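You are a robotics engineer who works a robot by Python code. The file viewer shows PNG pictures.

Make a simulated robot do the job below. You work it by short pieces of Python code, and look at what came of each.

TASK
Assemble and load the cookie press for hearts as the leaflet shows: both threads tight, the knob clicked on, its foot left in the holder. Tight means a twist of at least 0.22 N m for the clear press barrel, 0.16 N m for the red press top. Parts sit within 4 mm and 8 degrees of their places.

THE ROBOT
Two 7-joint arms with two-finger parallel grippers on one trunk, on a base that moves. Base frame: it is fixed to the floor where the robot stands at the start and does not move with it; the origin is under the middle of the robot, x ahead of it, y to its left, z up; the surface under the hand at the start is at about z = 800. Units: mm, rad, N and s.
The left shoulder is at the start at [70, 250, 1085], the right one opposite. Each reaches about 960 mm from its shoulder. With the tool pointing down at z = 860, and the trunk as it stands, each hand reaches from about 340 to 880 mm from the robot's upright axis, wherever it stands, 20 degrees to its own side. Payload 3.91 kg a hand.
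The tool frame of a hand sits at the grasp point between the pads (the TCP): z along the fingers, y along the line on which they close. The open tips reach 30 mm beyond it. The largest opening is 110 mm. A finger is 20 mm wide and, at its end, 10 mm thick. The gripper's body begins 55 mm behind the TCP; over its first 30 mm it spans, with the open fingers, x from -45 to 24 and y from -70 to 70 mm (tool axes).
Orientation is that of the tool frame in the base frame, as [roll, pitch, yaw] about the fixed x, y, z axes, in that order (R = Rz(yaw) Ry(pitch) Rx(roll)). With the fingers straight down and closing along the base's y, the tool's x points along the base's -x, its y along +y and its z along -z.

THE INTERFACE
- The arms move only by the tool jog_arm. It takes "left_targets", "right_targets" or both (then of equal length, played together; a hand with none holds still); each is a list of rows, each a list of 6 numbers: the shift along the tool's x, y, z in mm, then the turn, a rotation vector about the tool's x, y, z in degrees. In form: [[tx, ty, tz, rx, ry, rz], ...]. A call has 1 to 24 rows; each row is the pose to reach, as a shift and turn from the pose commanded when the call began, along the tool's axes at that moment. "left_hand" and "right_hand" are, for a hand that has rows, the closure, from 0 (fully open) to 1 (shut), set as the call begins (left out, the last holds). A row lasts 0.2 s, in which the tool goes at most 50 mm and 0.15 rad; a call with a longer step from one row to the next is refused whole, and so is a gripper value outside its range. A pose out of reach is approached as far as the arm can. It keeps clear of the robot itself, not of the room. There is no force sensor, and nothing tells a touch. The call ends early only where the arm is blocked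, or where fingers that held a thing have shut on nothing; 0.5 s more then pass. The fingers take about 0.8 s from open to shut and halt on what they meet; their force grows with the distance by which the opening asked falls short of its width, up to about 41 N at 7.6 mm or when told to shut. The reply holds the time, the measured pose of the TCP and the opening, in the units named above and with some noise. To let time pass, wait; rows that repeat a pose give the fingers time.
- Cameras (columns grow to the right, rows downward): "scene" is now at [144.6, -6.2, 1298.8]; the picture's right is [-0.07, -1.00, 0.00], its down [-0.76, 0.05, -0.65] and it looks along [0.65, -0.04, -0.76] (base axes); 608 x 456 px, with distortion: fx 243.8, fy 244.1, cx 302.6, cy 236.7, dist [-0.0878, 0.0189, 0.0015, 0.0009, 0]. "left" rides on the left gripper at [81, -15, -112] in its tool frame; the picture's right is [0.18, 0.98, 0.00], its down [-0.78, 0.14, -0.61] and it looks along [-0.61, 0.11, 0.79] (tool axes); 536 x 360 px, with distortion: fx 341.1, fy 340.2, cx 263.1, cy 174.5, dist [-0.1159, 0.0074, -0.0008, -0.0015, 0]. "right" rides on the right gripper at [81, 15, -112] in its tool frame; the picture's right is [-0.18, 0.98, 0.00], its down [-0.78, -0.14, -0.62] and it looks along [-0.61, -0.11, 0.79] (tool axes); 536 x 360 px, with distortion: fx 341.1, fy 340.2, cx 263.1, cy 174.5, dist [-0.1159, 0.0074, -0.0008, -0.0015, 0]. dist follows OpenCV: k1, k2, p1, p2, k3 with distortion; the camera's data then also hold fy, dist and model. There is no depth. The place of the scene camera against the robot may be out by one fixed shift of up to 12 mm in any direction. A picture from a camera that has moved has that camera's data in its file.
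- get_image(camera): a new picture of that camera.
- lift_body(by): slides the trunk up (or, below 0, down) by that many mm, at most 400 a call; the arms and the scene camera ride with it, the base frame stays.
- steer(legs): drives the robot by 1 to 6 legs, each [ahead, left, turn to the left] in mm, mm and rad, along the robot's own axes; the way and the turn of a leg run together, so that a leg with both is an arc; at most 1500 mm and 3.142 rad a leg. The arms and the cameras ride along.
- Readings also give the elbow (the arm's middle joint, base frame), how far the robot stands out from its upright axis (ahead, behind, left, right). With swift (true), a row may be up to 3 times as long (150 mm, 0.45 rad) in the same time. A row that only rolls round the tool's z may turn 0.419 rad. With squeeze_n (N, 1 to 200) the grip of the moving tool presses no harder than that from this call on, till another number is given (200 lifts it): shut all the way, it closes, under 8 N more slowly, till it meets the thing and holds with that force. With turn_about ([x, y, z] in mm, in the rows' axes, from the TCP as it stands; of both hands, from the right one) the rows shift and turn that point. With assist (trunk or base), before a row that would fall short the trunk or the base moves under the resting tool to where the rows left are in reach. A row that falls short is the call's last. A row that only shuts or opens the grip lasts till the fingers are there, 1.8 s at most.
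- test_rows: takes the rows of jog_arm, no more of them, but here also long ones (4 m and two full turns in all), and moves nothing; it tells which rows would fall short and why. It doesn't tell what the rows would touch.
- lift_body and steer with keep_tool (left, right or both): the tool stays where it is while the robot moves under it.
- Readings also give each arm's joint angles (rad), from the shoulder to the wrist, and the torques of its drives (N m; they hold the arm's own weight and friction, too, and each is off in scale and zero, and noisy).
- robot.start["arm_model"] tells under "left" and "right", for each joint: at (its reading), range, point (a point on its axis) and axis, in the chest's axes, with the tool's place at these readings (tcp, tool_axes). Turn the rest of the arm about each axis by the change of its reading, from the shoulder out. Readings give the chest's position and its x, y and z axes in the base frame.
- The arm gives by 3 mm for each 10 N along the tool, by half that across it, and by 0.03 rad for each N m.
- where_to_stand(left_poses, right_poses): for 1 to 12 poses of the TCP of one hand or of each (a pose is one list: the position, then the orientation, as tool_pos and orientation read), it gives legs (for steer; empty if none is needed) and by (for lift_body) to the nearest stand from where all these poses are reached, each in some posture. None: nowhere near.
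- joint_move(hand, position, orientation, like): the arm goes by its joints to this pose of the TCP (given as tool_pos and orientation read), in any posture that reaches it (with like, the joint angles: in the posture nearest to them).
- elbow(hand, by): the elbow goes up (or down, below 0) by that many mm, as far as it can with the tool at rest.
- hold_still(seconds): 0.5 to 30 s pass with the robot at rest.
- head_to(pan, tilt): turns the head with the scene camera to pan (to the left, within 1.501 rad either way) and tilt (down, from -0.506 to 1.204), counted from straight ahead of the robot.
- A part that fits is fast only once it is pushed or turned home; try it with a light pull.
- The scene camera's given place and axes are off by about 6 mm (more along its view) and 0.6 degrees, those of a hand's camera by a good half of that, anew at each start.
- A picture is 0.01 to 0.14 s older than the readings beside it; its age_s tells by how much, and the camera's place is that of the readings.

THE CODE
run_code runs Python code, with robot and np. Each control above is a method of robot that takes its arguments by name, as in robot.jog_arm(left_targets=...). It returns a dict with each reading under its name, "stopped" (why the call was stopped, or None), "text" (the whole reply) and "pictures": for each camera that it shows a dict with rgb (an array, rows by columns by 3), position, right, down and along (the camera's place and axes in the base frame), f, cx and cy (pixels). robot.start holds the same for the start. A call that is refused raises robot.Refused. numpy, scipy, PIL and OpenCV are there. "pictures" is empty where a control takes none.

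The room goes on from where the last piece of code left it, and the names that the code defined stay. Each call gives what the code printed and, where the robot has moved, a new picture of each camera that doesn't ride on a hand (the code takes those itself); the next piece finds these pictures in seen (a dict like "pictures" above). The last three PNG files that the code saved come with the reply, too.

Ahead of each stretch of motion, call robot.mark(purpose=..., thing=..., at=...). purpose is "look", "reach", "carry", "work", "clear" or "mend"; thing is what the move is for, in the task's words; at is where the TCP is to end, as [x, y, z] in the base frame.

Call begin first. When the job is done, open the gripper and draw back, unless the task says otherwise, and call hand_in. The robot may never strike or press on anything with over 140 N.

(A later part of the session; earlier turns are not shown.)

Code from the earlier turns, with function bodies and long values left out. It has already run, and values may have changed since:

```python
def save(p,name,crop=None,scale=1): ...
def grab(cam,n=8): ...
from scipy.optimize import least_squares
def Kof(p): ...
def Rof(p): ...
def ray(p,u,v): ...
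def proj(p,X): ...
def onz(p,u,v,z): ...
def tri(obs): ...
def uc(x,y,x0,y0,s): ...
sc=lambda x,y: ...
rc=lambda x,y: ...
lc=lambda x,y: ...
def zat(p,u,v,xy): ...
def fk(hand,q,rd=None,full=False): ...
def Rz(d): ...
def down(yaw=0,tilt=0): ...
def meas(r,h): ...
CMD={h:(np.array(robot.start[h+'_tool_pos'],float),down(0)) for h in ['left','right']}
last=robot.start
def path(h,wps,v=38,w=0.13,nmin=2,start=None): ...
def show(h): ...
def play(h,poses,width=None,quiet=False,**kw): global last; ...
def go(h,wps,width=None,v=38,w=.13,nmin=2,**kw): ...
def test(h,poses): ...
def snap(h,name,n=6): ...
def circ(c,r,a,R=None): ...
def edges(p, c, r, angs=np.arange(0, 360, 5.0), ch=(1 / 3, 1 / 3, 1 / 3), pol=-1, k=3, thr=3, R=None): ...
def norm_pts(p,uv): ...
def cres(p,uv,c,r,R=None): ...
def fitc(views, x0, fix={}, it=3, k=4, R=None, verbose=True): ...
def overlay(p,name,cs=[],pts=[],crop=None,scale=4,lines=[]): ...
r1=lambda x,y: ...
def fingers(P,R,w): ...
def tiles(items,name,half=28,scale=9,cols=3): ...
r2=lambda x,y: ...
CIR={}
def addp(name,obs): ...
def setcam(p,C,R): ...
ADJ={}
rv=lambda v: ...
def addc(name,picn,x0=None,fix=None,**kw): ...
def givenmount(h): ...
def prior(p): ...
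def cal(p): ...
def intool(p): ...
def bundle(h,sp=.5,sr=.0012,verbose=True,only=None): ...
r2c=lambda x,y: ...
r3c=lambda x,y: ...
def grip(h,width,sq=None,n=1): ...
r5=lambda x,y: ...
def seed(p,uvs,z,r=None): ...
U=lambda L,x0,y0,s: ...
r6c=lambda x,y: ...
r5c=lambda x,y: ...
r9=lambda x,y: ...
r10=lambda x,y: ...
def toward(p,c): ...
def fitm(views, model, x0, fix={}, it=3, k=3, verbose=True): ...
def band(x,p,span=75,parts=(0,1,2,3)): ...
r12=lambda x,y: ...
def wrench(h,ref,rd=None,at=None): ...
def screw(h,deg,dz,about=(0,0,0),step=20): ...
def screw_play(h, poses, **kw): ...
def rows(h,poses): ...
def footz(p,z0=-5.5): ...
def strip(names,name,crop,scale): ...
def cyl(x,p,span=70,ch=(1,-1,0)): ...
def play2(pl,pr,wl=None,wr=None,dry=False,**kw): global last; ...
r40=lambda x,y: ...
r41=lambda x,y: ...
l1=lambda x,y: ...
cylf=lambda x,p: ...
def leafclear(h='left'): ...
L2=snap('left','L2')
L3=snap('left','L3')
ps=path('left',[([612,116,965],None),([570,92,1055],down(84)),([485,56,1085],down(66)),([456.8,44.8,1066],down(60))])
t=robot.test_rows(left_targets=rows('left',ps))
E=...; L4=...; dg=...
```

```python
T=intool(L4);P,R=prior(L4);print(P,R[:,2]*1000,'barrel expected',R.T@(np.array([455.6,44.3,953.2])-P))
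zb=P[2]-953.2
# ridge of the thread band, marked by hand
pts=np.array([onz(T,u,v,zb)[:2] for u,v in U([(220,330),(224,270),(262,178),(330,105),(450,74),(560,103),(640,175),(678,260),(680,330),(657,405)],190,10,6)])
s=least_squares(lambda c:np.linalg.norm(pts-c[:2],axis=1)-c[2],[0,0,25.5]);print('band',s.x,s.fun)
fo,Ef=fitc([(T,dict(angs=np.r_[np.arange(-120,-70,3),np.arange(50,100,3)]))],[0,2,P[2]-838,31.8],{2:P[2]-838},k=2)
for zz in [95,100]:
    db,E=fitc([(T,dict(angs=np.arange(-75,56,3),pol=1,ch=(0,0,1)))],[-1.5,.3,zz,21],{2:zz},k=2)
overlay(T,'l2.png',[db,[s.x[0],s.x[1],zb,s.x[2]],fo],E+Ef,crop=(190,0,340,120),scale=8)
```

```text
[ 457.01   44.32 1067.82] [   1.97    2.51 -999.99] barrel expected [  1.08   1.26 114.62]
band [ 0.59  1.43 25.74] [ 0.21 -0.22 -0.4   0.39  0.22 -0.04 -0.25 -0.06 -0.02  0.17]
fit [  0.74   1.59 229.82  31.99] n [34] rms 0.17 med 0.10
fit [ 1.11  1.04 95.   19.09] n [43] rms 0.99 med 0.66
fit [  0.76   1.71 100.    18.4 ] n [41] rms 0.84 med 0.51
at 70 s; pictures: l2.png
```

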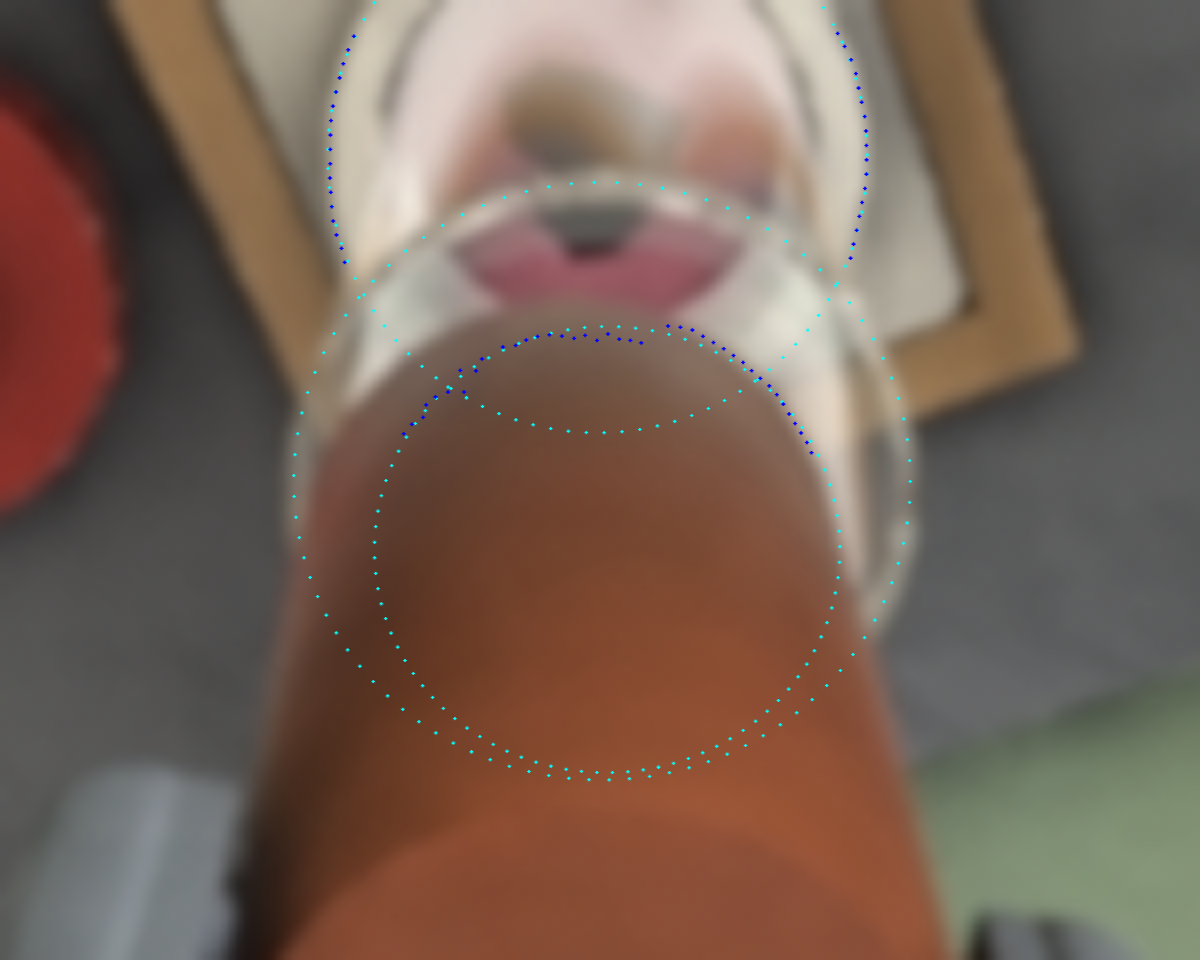

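```python
for zz in [95,100]:
    pts=np.array([onz(T,u,v,zz)[:2] for u,v in U([(320,460),(360,395),(430,340),(510,305),(590,298),(670,320),(750,370),(810,445),(838,530)],190,0,8)])
    s2=least_squares(lambda c:np.linalg.norm(pts-c[:2],axis=1)-c[2],[0,0,21]);print(zz,s2.x)
    db,E=fitc([(T,dict(angs=np.arange(-70,85,3),pol=0))],[s2.x[0],s2.x[1],zz,s2.x[2]],{2:zz,3:21},k=1.5)
overlay(T,'l2.png',[db],E,crop=(190,0,340,120),scale=8)
```

```text
95 [ 1.13 -1.32 20.8 ]
fit [ 0.82 -1.29 95.   21.  ] n [52] rms 0.48 med 0.35
100 [-0.73 -1.   21.31]
fit [ -0.4   -0.97 100.    21.  ] n [52] rms 0.45 med 0.17
at 70 s; pictures: l2.png
```

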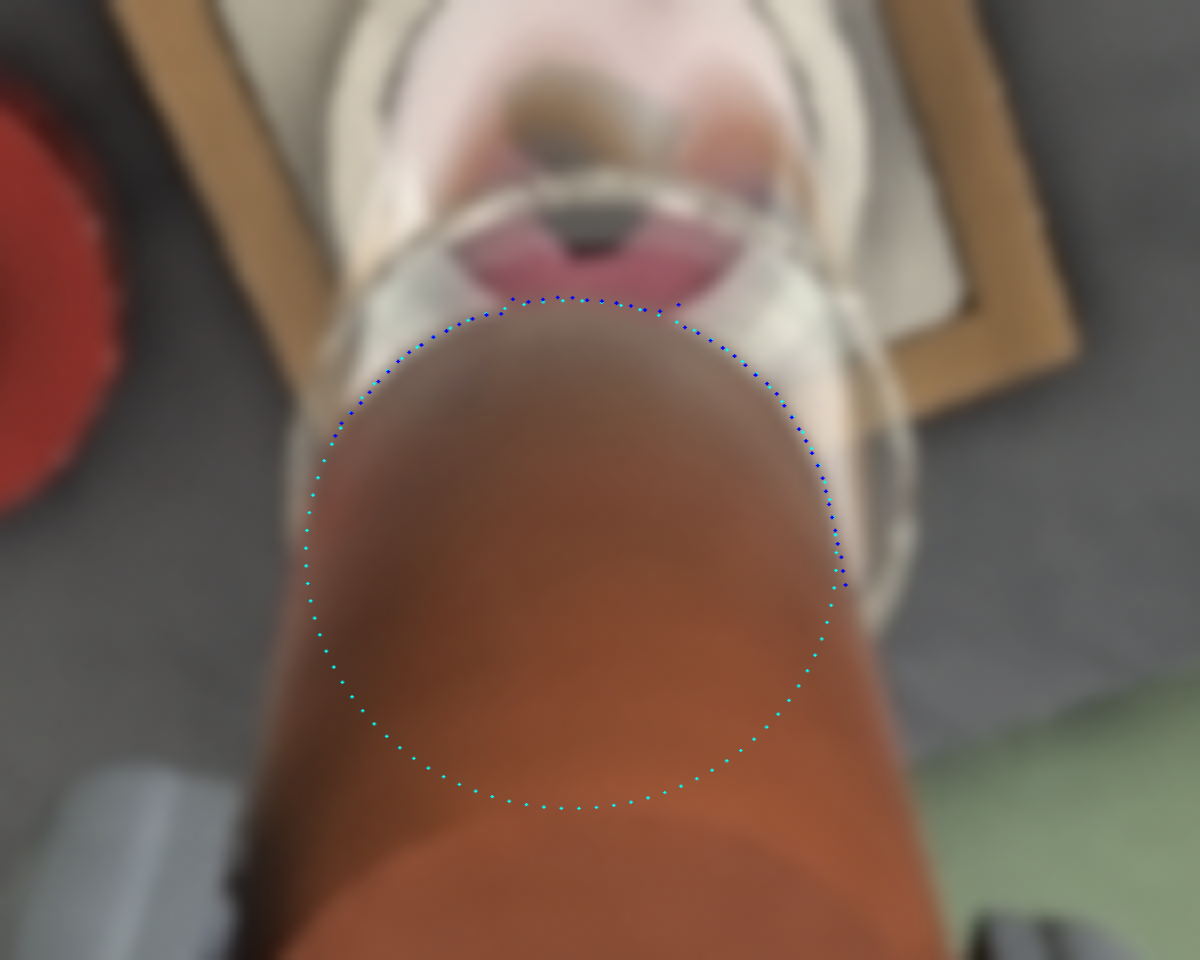

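```python
free=last;P,R=CMD['left']
go('left',[(P+R@np.array([.8,2.4,5]),None),(P+R@np.array([.9,2.3,20]),None)],v=8)
F=wrench('left',free,at=[0,0,100]);L5=snap('left','L5');d2,E=fitm([intool(L5)],cylf,dg,{3:19.35},k=3);save(L5,'l.png',(190,10,340,190),6)
if abs(d2[2]-dg[2])<1.2 and np.linalg.norm(d2[:2]-dg[:2])<1.2 and F[2]<6:
    go('left',[(P+R@np.array([1.4,1.7,77.5]),None)],v=16)
    F=wrench('left',free,at=[0,0,100]);L6=snap('left','L6');d2,E=fitm([intool(L6)],cylf,dg,{3:19.35},k=3);save(L6,'l2.png',(190,10,340,190),6)
```

```text
left t 71.2 cmd [ 454.36   45.17 1046.  ] meas [ 453.    44.4 1048.1] dP [-1.36 -0.77  2.1 ] dR(mrad,base) [ 4.26 -0.61  4.4 ] w 41.3 stop None
   q [2.047, 0.466, -1.656, 1.972, -1.134, 1.532, -0.611] tau [21.15, 0.71, 9.36, -4.23, -0.2, -0.03, -0.01] chest z 1079.5
   force on tool ~ [-0.99 -0.47 -0.13] dtau [-0.68  1.07  0.67  0.66 -0.35  0.11 -0.07]
L5 cam in meas tool [  79.33  -15.23 -110.24] in cmd tool [  81.04  -14.97 -112.  ]
fit [-1.89  0.37 19.32 19.35] n [[29, 14]] rms 0.45 med 0.27
left t 72.6 cmd [454.63  44.44 988.5 ] meas [453.5  43.4 990.8] dP [-1.13 -1.04  2.3 ] dR(mrad,base) [ 4.41 -4.37  4.39] w 41.3 stop None
   q [1.981, 0.461, -1.724, 2.026, -1.234, 1.447, -0.572] tau [20.7, 0.05, 7.94, -3.21, 0.33, -0.29, -0.1] chest z 1078.6
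   force on tool ~ [0.72 0.49 3.2 ] dtau [-1.13  0.41 -0.75  1.68  0.18 -0.15 -0.16]
L6 cam in meas tool [  81.46  -14.06 -111.97] in cmd tool [  83.54  -13.79 -113.8 ]
fit [-1.56  0.39 18.7  19.35] n [[29, 17]] rms 0.35 med 0.21
at 73 s; pictures: scene, l.png, l2.png
```

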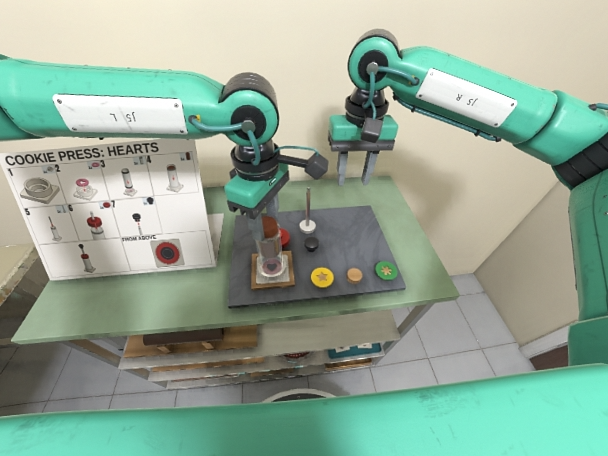

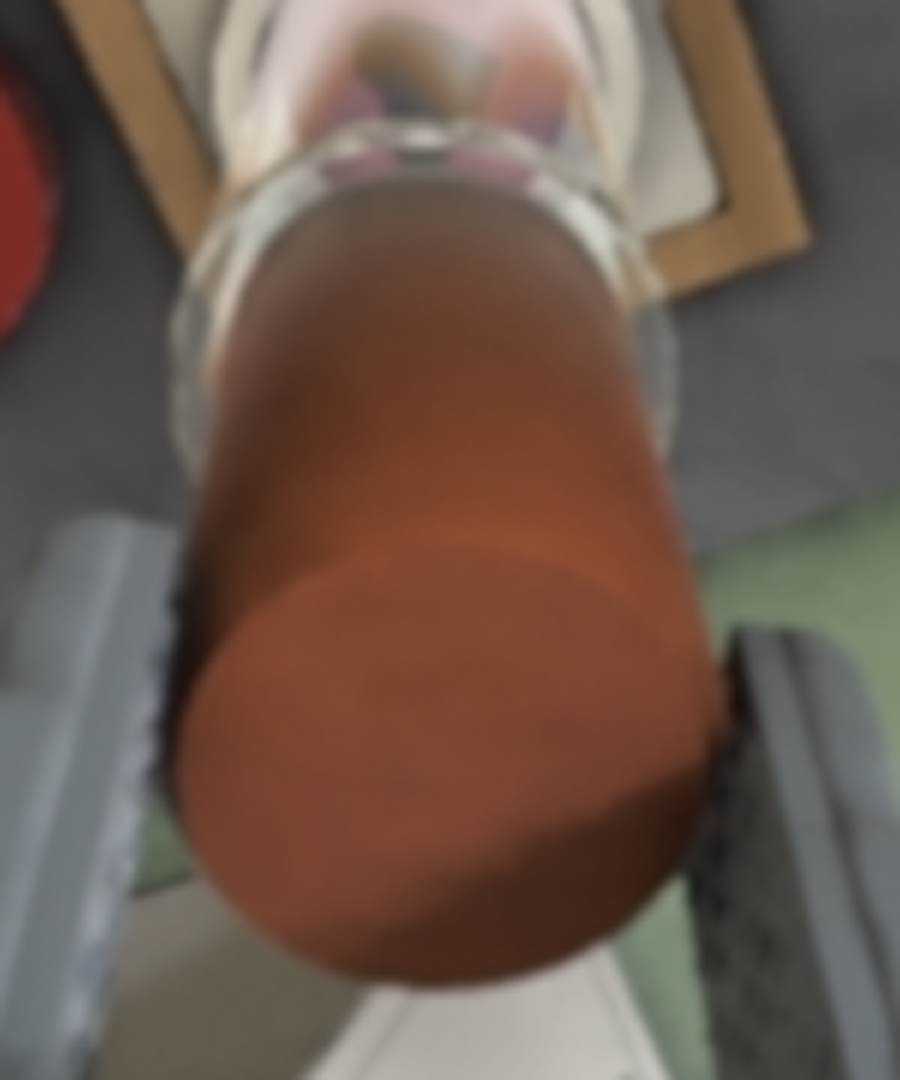

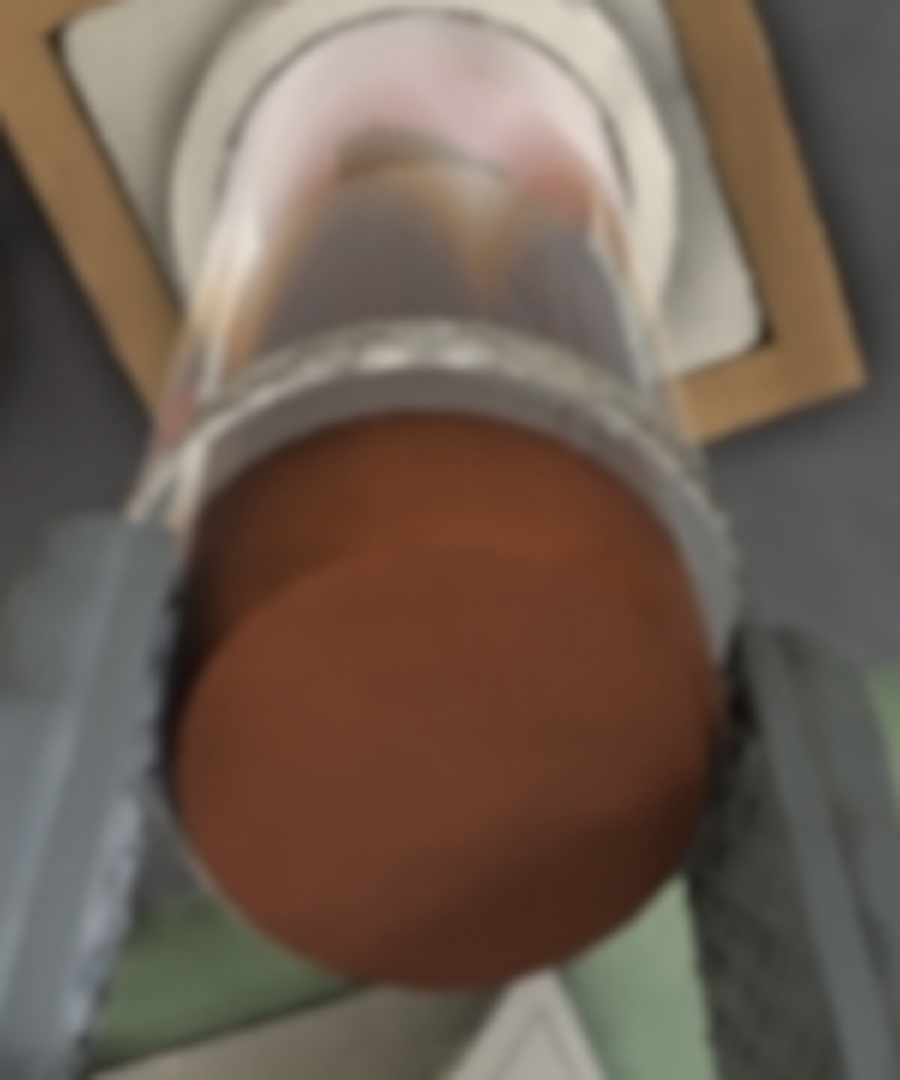

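```python
robot.mark(purpose='clear',thing='dough',at=[440,310,1090])
grip('left',58)
L7=snap('left','L7');save(L7,'l.png',(190,10,340,190),6)
pl=path('left',[([454,52,1025],None),([440,310,1090],None)],v=42)
pr=[CMD['right']]*3+path('right',[([575,-62,1020],None),([586,-48.7,992],None)],v=28)
robot.mark(purpose='reach',thing='plunger',at=[586,-48.5,940])
if play2(pl,pr,squeeze_n=200):
    R42=snap('right','R42');save(R42,'r.png',None,2.5);save(R42,'r2.png',(200,0,330,150),7)
```

```text
left t 73.2 cmd [454.63  44.44 988.5 ] meas [451.9  43.5 991.4] dP [-2.73 -0.94  2.9 ] dR(mrad,base) [ 4.12 -2.86 -3.61] w 58.2 stop None
   q [1.977, 0.461, -1.724, 2.026, -1.236, 1.447, -0.581] tau [20.86, 0.27, 9.45, -3.84, 0.07, 0.07, -0.02] chest z 1078.6
L7 cam in meas tool [  80.18  -13.83 -109.  ] in cmd tool [  82.95  -11.6  -111.5 ]
10 every row is in reach
left t 76.4 cmd [ 440.  310. 1090.] meas [ 439.6  309.8 1091.2] dP [-0.4 -0.2  1.2] dR(mrad,base) [ 2.66 -3.38 -3.61] w 58.2 stop None
   q [2.143, 1.119, -1.644, 2.089, -1.134, 1.824, -1.082] tau [14.82, -7.11, 9.13, -4.18, -0.08, -0.11, 0.06] chest z 1078.3
right t 76.4 cmd [586.  -48.7 992. ] meas [586.9 -46.  992. ] dP [0.9 2.7 0. ] dR(mrad,base) [-6.59 -0.01  1.59] w 40.4 stop None
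   q [1.702, 0.396, -1.47, 1.618, -1.447, 1.717, -1.904] tau [25.58, -0.94, 10.15, -0.35, -0.01, -0.39, -0.21] chest z 1078.3
R42 cam in meas tool [  82.28   13.58 -114.69] in cmd tool [  81.4   16.9 -114.6]
at 76 s; pictures: scene, l.png, r.png, r2.png
```

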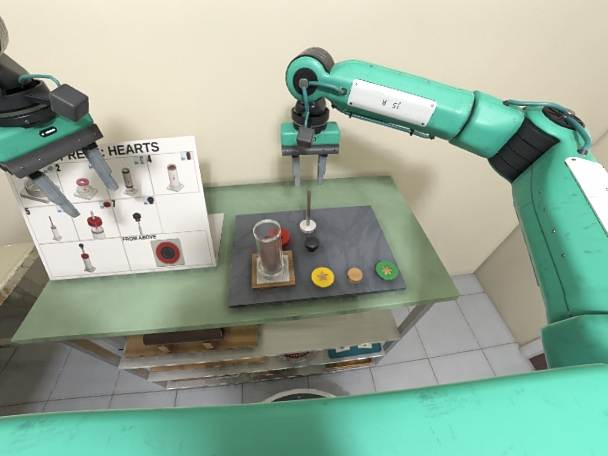

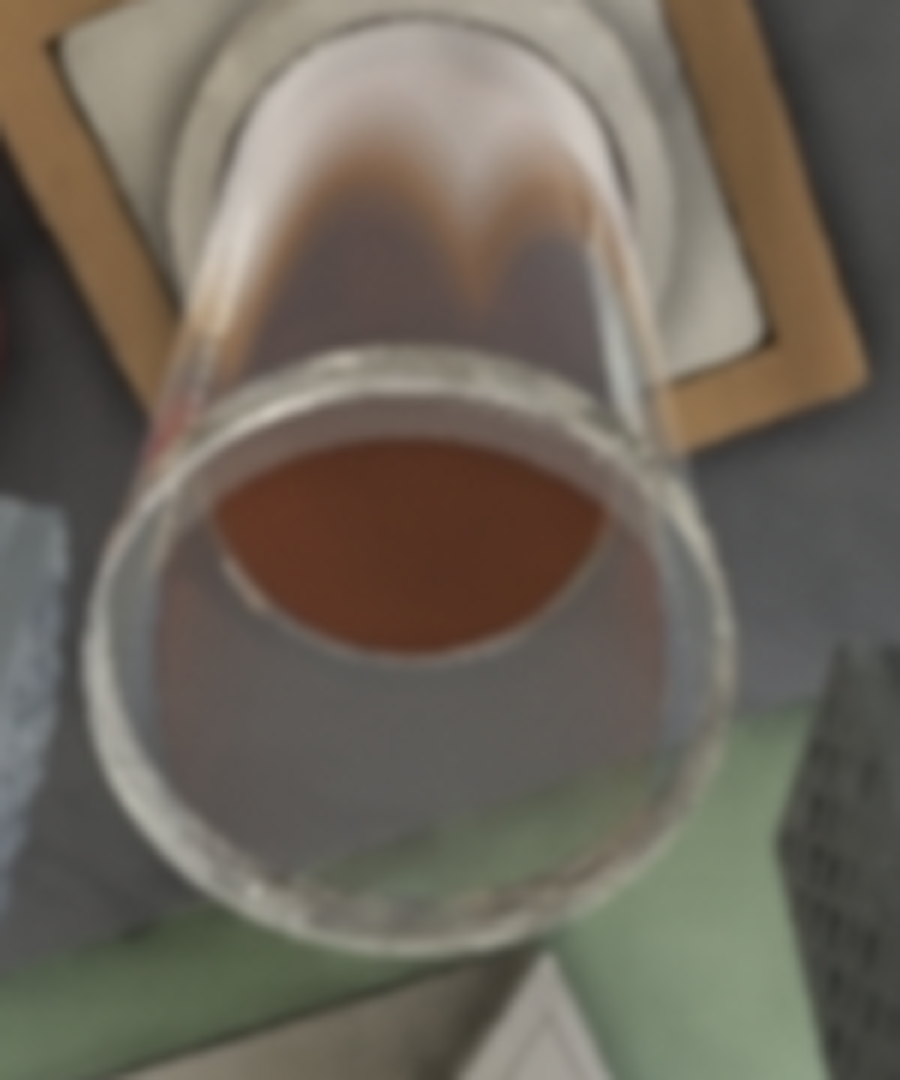

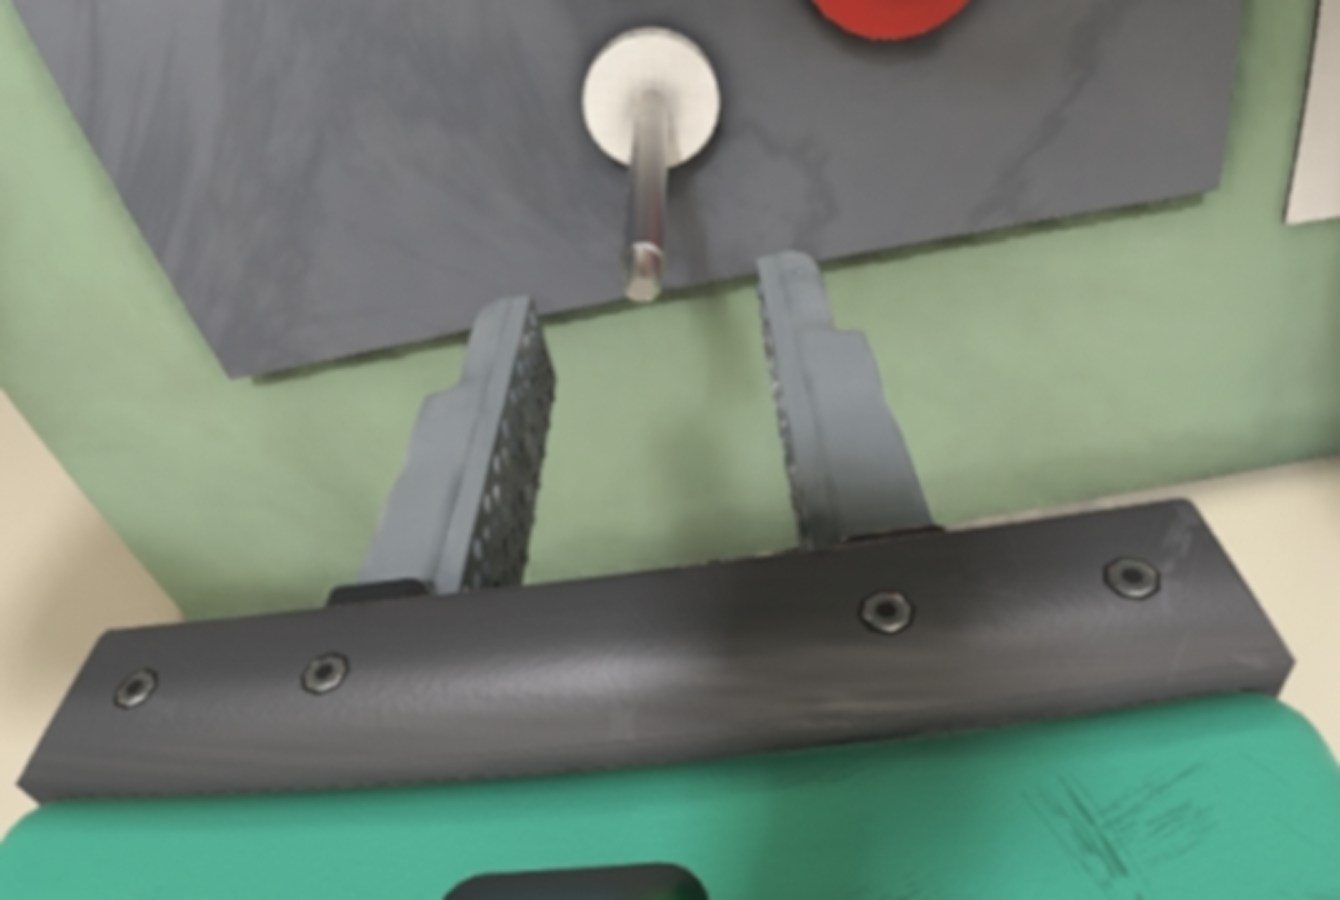

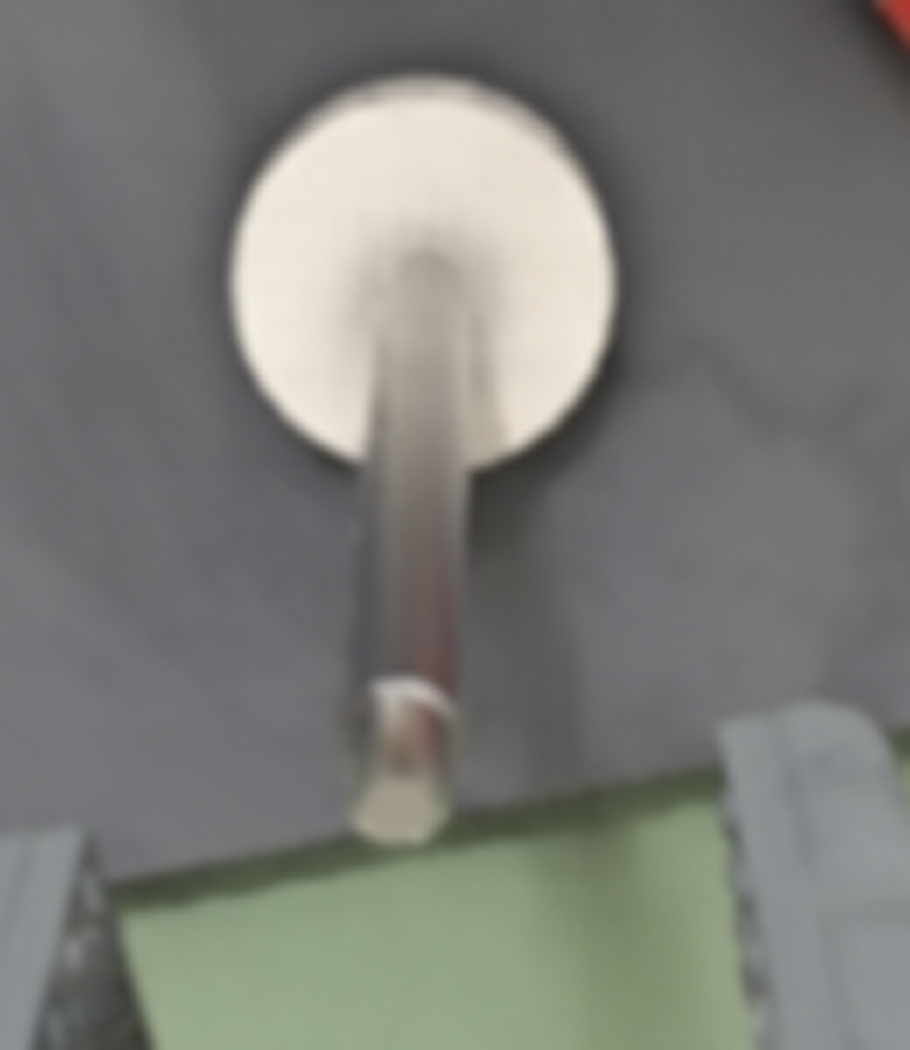

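```python
T=intool(L7);P,R=prior(L7)
b7,E=fitm([T],lambda x,p:band(x,p,80),[-2,-1,P[2]-953.2,3.72,25.94,25.08],{3:3.72,4:25.94,5:25.08},k=3)
d7,E=fitc([(T,dict(angs=np.arange(110,230,4),ch=(1,-1,0)))],[b7[0],b7[1],P[2]-911,19.35],{0:b7[0]+.3,3:19.35},k=4)
print('dough top below rim',d7[2]-(b7[2]-4.8))
addc('piston','R42',k=3,angs=np.r_[np.arange(15,125,5),np.arange(215,325,5)],ch=(.3,.3,.4));addp('rodtip',[(R42,)+uc(397,811,200,0,7)])
bundle('right',verbose=False,only=['piston','rodtip'])
print(ADJ['R42']['tool'][1][:,2]*1000)
```

```text
fit [-2.55 -1.72 36.57  3.72 25.94 25.08] n [[38, 39, 39, 24]] rms 0.48 med 0.19
fit [-2.25 -2.26 74.53 19.35] n [30] rms 0.21 med 0.13
dough top below rim 42.75835196006997
fit [585.56 -48.75 824.99  21.8 ] n [44] rms 0.13 med 0.10
rodtip [584.87 -49.88 952.54] [0.71, 0.52, 0.64, 0.28]
true [  78.87   16.14 -108.61] +- [0.29 0.27 0.28] rot [ 3.23  1.51 -1.03] +- [1.32 1.54 1.33] halfw 9.37 cost 153.8 884
R41 [ 0.3   0.24 -0.28  0.48 -0.56  0.12] tool [ 540.69 -134.71 1025.44] -cmd [0.69 0.29 0.44]
R42 [-0.01  0.07 -0.3  -0.46 -0.49  0.01] tool [586.19 -46.47 992.63] -cmd [0.19 2.23 0.63]
piston [585.61 -48.71 825.1   21.74] +- [0.36 0.29 0.54 0.04]
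rodtip [585.91 -49.08 949.04]
[   0.33   -4.71 -999.99]
at 76 s; pictures: none, as the robot has not moved
```

```python
go('right',[([585.6,-50.6,939],None)],v=25,width=26)
grip('right',0,20)
R43=snap('right','R43');save(R43,'r.png',(200,10,330,200),6)
PE=dict(angs=np.r_[np.arange(-75,-20,4),np.arange(40,100,4)],ch=(.3,.3,.4))
P,R=prior(R43);print(P)
p43,E=fitc([(intool(R43),PE)],[0,0,P[2]-825.1,21.75],{2:P[2]-825.1,3:21.75},k=4)
```

```text
right t 77.6 cmd [585.6 -50.6 939. ] meas [583.6 -49.4 940.1] dP [-2.   1.2  1.1] dR(mrad,base) [-6.59  1.99  1.6 ] w 26.6 stop None
   q [1.628, 0.414, -1.508, 1.656, -1.515, 1.655, -1.897] tau [25.95, -0.86, 10.44, 0.82, 0.03, -0.33, -0.27] chest z 1078.3
right t 78.5 cmd [585.6 -50.6 939. ] meas [583.5 -49.4 940.4] dP [-2.1  1.2  1.4] dR(mrad,base) [-3.59  3.   -1.59] w 9.7 stop None
   q [1.628, 0.415, -1.506, 1.655, -1.511, 1.655, -1.897] tau [26.03, -1.23, 9.93, 0.18, -0.01, -0.35, -0.23] chest z 1078.3
R43 cam in meas tool [  80.16   13.77 -112.41] in cmd tool [  81.9   15.5 -114. ]
[583.88 -49.88 940.21]
fit [ -1.86  -0.18 115.11  21.75] n [29] rms 0.73 med 0.20
at 79 s; pictures: scene, r.png
```

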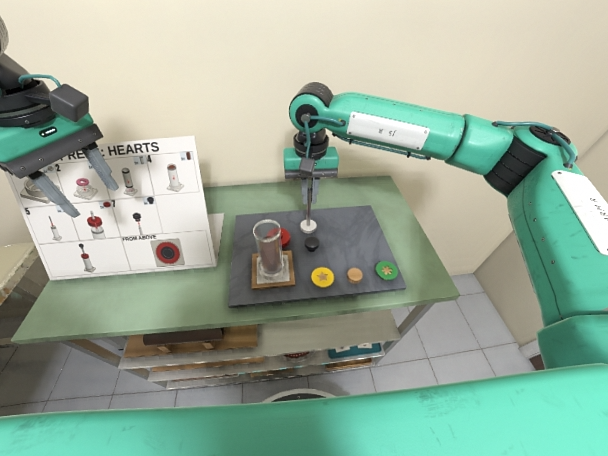

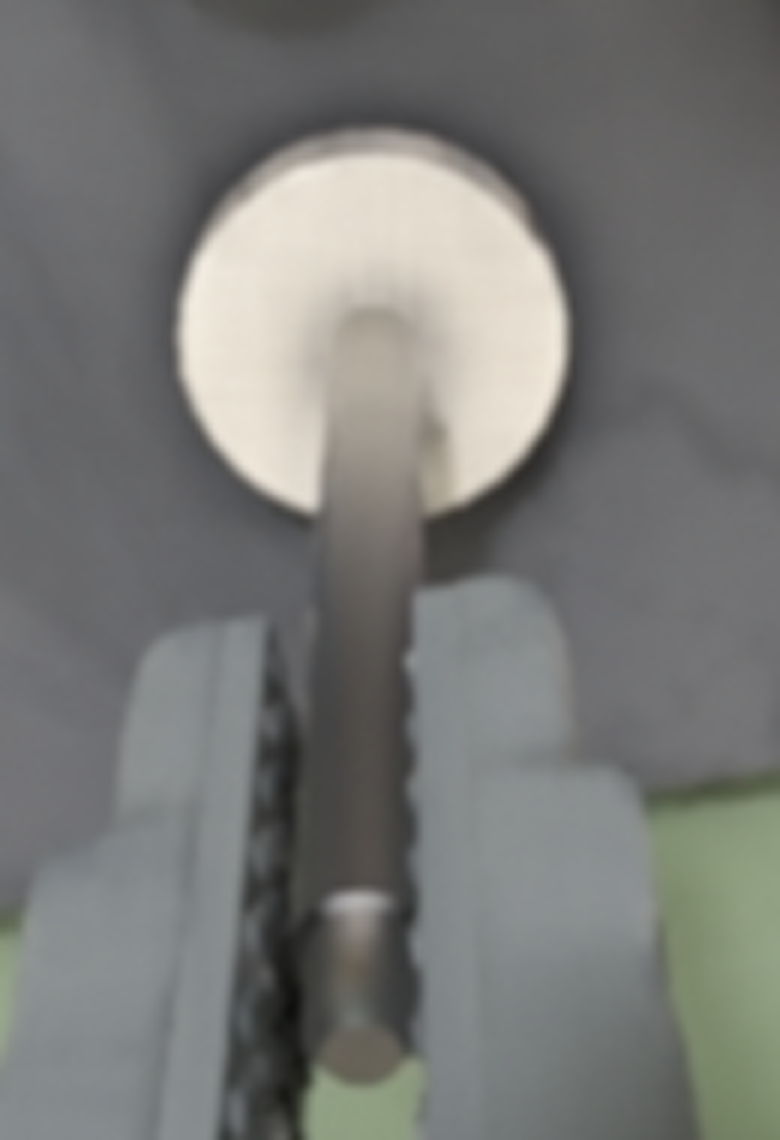

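```python
ps=path('right',[([583,-49,995],None),([545,-20,1085],None),([478,29,1110],None),([454,43,1091],None)])
t=robot.test_rows(right_targets=rows('right',ps));print(len(ps),t['text'])
if t['text'].startswith('every row'):
    robot.mark(purpose='carry',thing='plunger',at=[454,44,1040])
    play('right',ps)
    R44=snap('right','R44');save(R44,'r.png',None,2.5);save(R44,'r2.png',(200,0,330,130),9)
```

```text
9 every row is in reach
right t 80.7 cmd [ 454.   43. 1091.] meas [ 455.5   41.7 1091.7] dP [ 1.5 -1.3  0.7] dR(mrad,base) [0.59 0.   0.59] w 9.5 stop None
   q [1.925, 0.234, -1.414, 1.763, -1.187, 1.726, -1.555] tau [21.82, 1.42, 10.13, -3.07, 0.08, -0.35, -0.32] chest z 1078.8
R44 cam in meas tool [  81.19   15.62 -113.09] in cmd tool [  79.7   14.2 -113.8]
at 81 s; pictures: scene, r.png, r2.png
```

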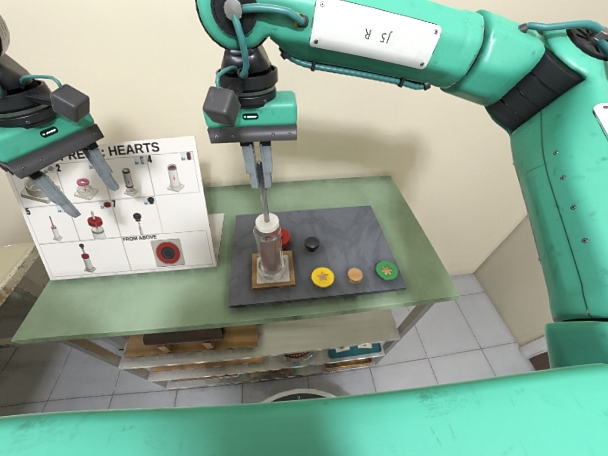

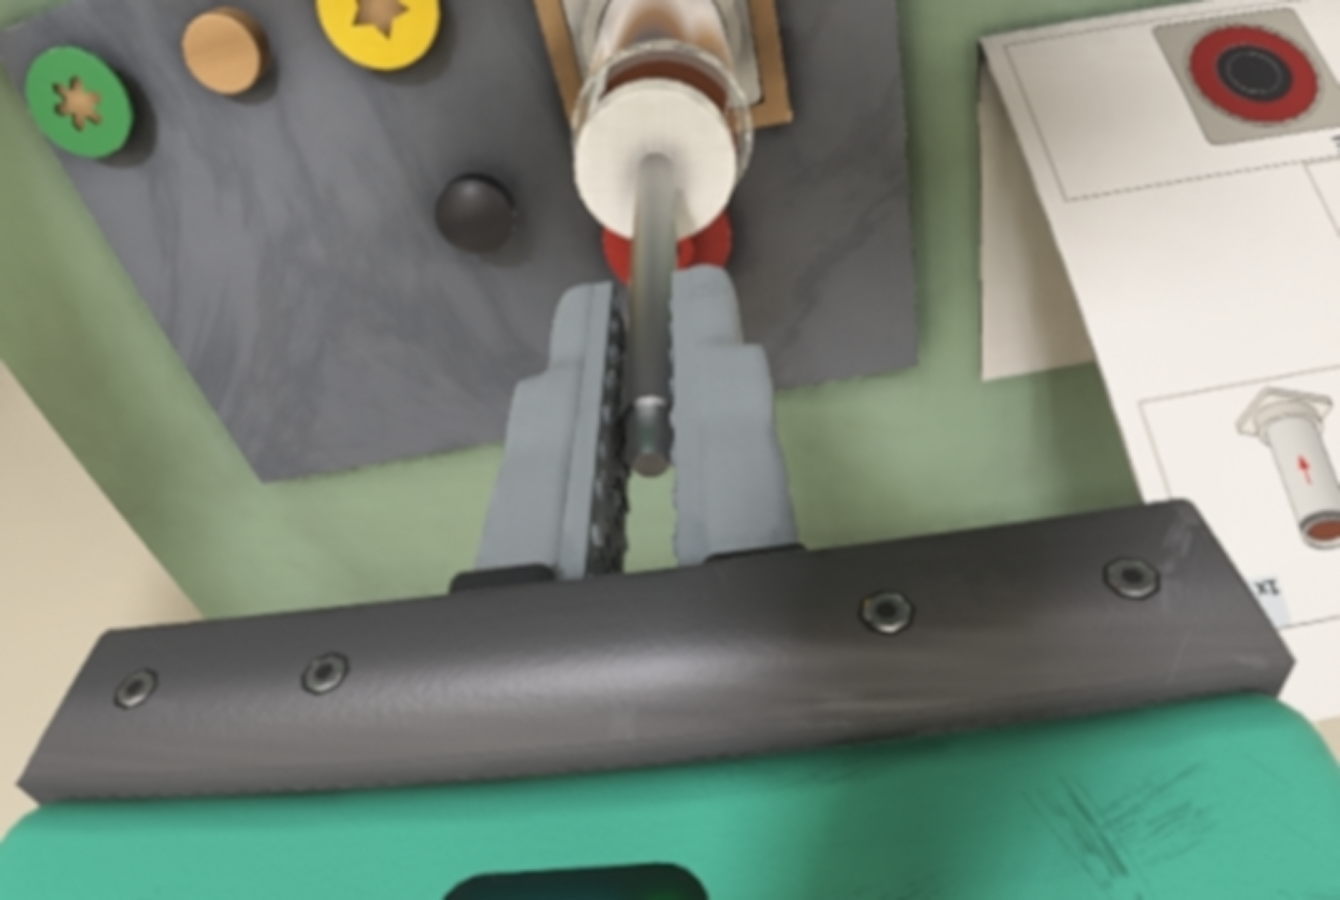

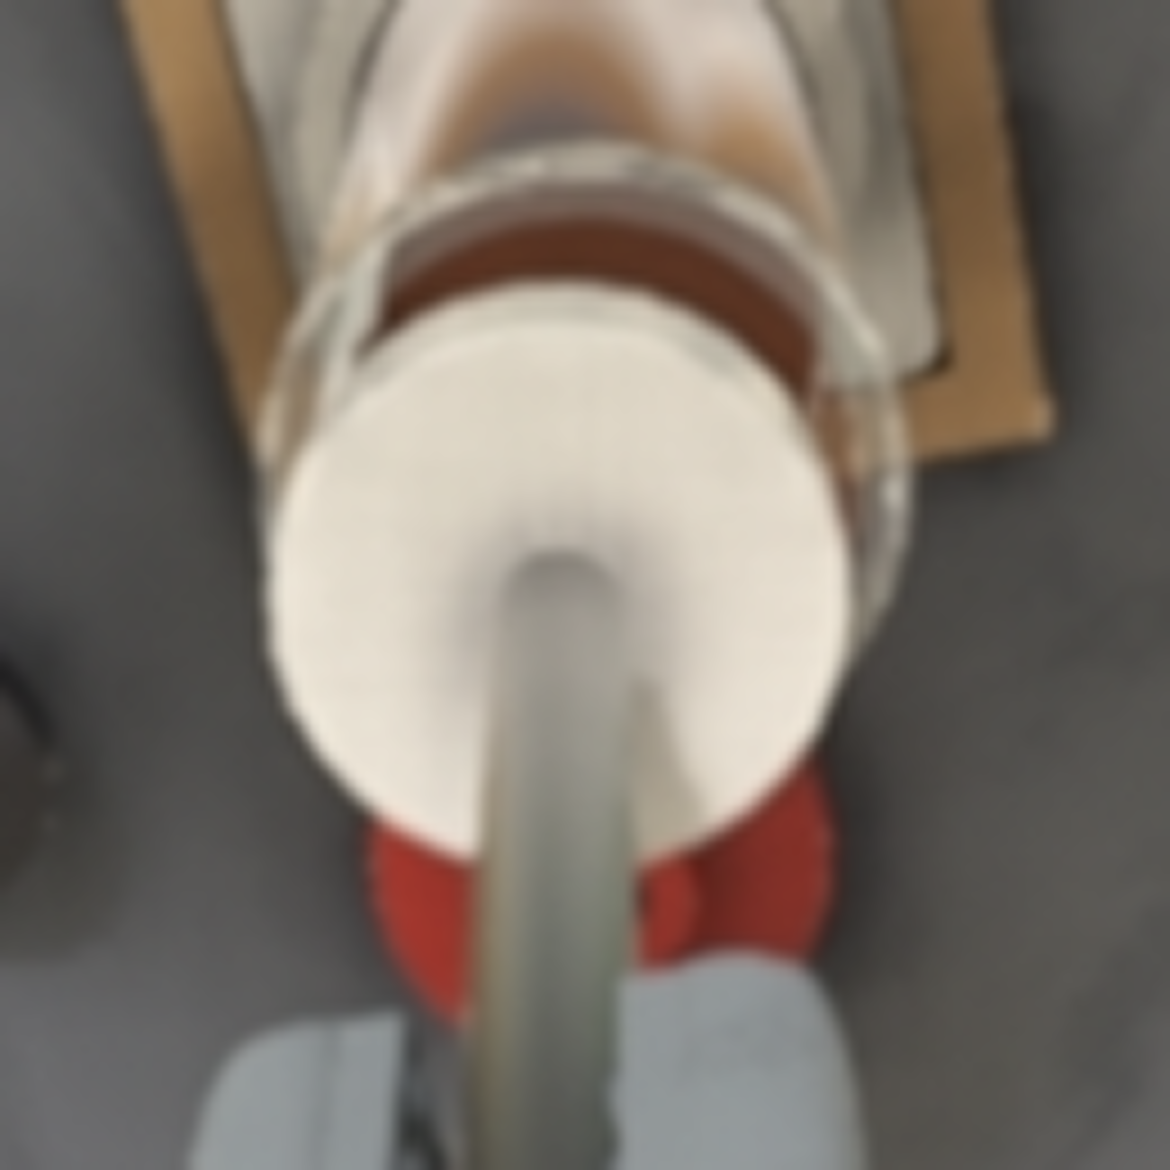

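```python
T=intool(R44);P,R=prior(R44);zb=P[2]-953.1;print(P,'expected',R.T@(np.array([455.3,44.3,953.1])-P))
p44,E=fitc([(T,dict(angs=np.r_[np.arange(80,160,4),np.arange(212,285,4)],ch=(0,.5,.5)))],p43,{2:115.1},k=2)
m44,E2=fitc([(T,dict(angs=np.arange(-28,58,3),pol=1,ch=(0,0,1)))],[0,2,zb-4.8,22.4],{2:zb-4.8,3:22.4},k=1.5)
pts=np.array([onz(T,u,v,zb)[:2] for u,v in U([(267,520),(266,440),(300,335),(400,222),(500,172),(590,160),(700,188),(790,245),(870,350),(903,470),(880,600)],200,0,9)])
s=least_squares(lambda c:np.linalg.norm(pts-c[:2],axis=1)-c[2],[0,0,25.5]);print('band',s.x,s.fun)
overlay(T,'r.png',[p44,m44],E+E2,crop=(200,0,330,130),scale=8)
```

```text
[ 455.38   42.08 1091.87] expected [  0.13   2.14 138.77]
fit [ -2.    -0.18 115.1   21.79] n [39] rms 0.10 med 0.06
fit [ -0.73   1.94 133.97  22.4 ] n [28] rms 0.07 med 0.05
band [-1.3   1.79 25.88] [-0.05 -0.04 -0.12 -0.07  0.26  0.38 -0.07 -0.29 -0.3   0.07  0.24]
at 81 s; pictures: r.png
```

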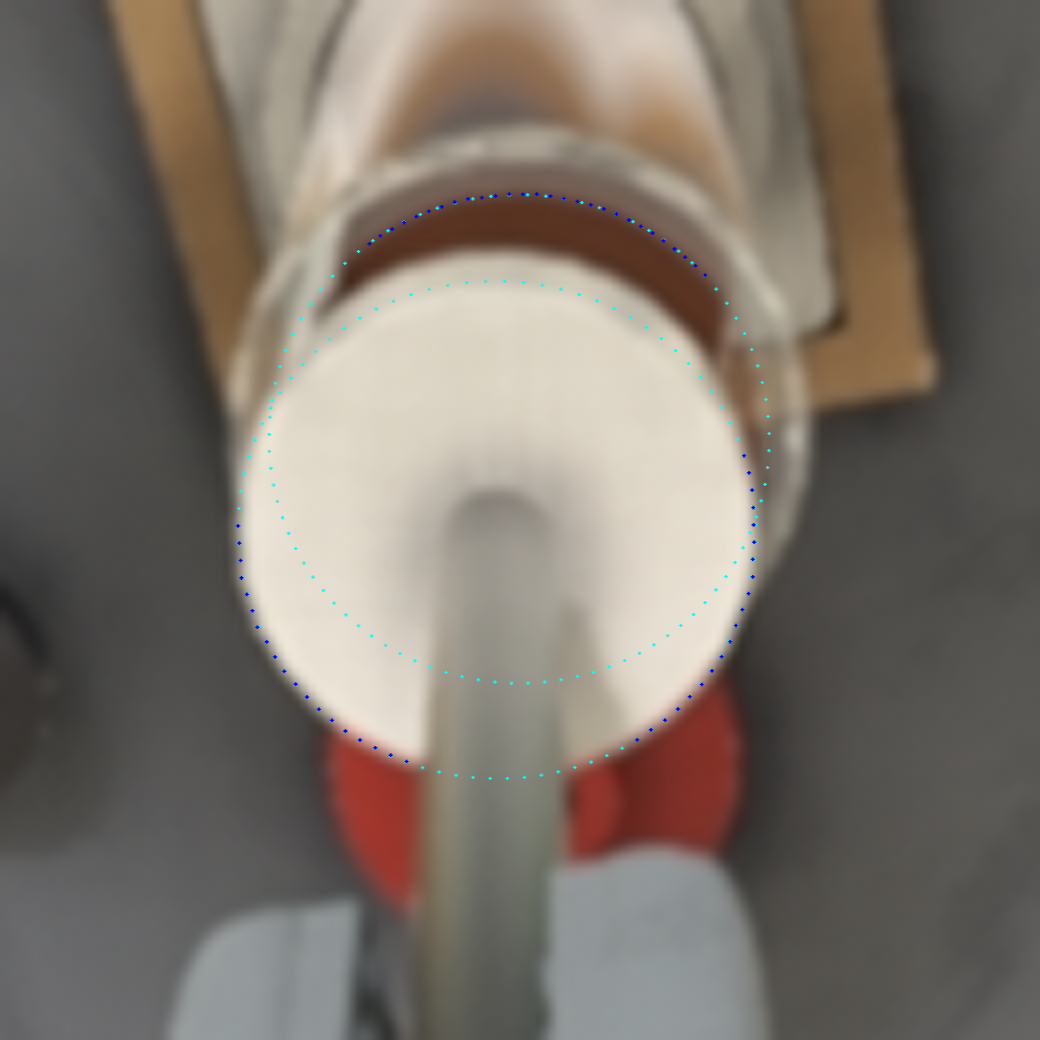

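```python
free=last;P,R=CMD['right']
go('right',[(P+R@np.array([1.1,2.1,4]),None),(P+R@np.array([1.1,2.1,11.5]),None)],v=5)
F=wrench('right',free,at=[0,0,127]);R45=snap('right','R45');save(R45,'r.png',(200,0,330,130),8)
PE=dict(angs=np.r_[np.arange(80,160,4),np.arange(212,285,4)],ch=(0,.5,.5))
p45,E=fitc([(intool(R45),PE)],p44,{3:p44[3]},k=2)
if F[2]<4 and abs(p45[2]-115.1)<1.5:
    go('right',[(P+R@np.array([1.1,2.1,49]),None)],v=13)
    F=wrench('right',free,at=[0,0,127]);R46=snap('right','R46');save(R46,'r2.png',(190,0,340,200),6)
```

```text
right t 81.8 cmd [ 452.9   45.1 1079.5] meas [ 453.5   45.5 1080.1] dP [0.6 0.4 0.6] dR(mrad,base) [0.59 2.   0.59] w 9.5 stop None
   q [1.908, 0.23, -1.424, 1.78, -1.203, 1.71, -1.543] tau [22.46, 1.53, 9.81, -2.25, -0.1, -0.48, -0.25] chest z 1078.8
   force on tool ~ [-0.48 -0.38  0.85] dtau [ 0.64  0.11 -0.32  0.82 -0.18 -0.13  0.07]
R45 cam in meas tool [  79.92   13.31 -112.03] in cmd tool [  79.1   13.6 -112.8]
fit [ -2.37  -0.24 115.89  21.79] n [39] rms 0.71 med 0.17
right t 83.1 cmd [ 452.9   45.1 1042. ] meas [ 452.6   45.8 1042.9] dP [-0.3  0.7  0.9] dR(mrad,base) [0.59 0.   0.59] w 9.5 stop None
   q [1.859, 0.236, -1.461, 1.824, -1.258, 1.667, -1.522] tau [22.02, -0.1, 9.62, -1.51, 0.09, -0.61, -0.24] chest z 1078.8
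   force on tool ~ [ 0.25 -0.83  2.17] dtau [ 0.2  -1.52 -0.51  1.56  0.01 -0.26  0.08]
R46 cam in meas tool [  79.49   14.21 -112.29] in cmd tool [  79.8   14.8 -113.2]
at 83 s; pictures: scene, r.png, r2.png
```

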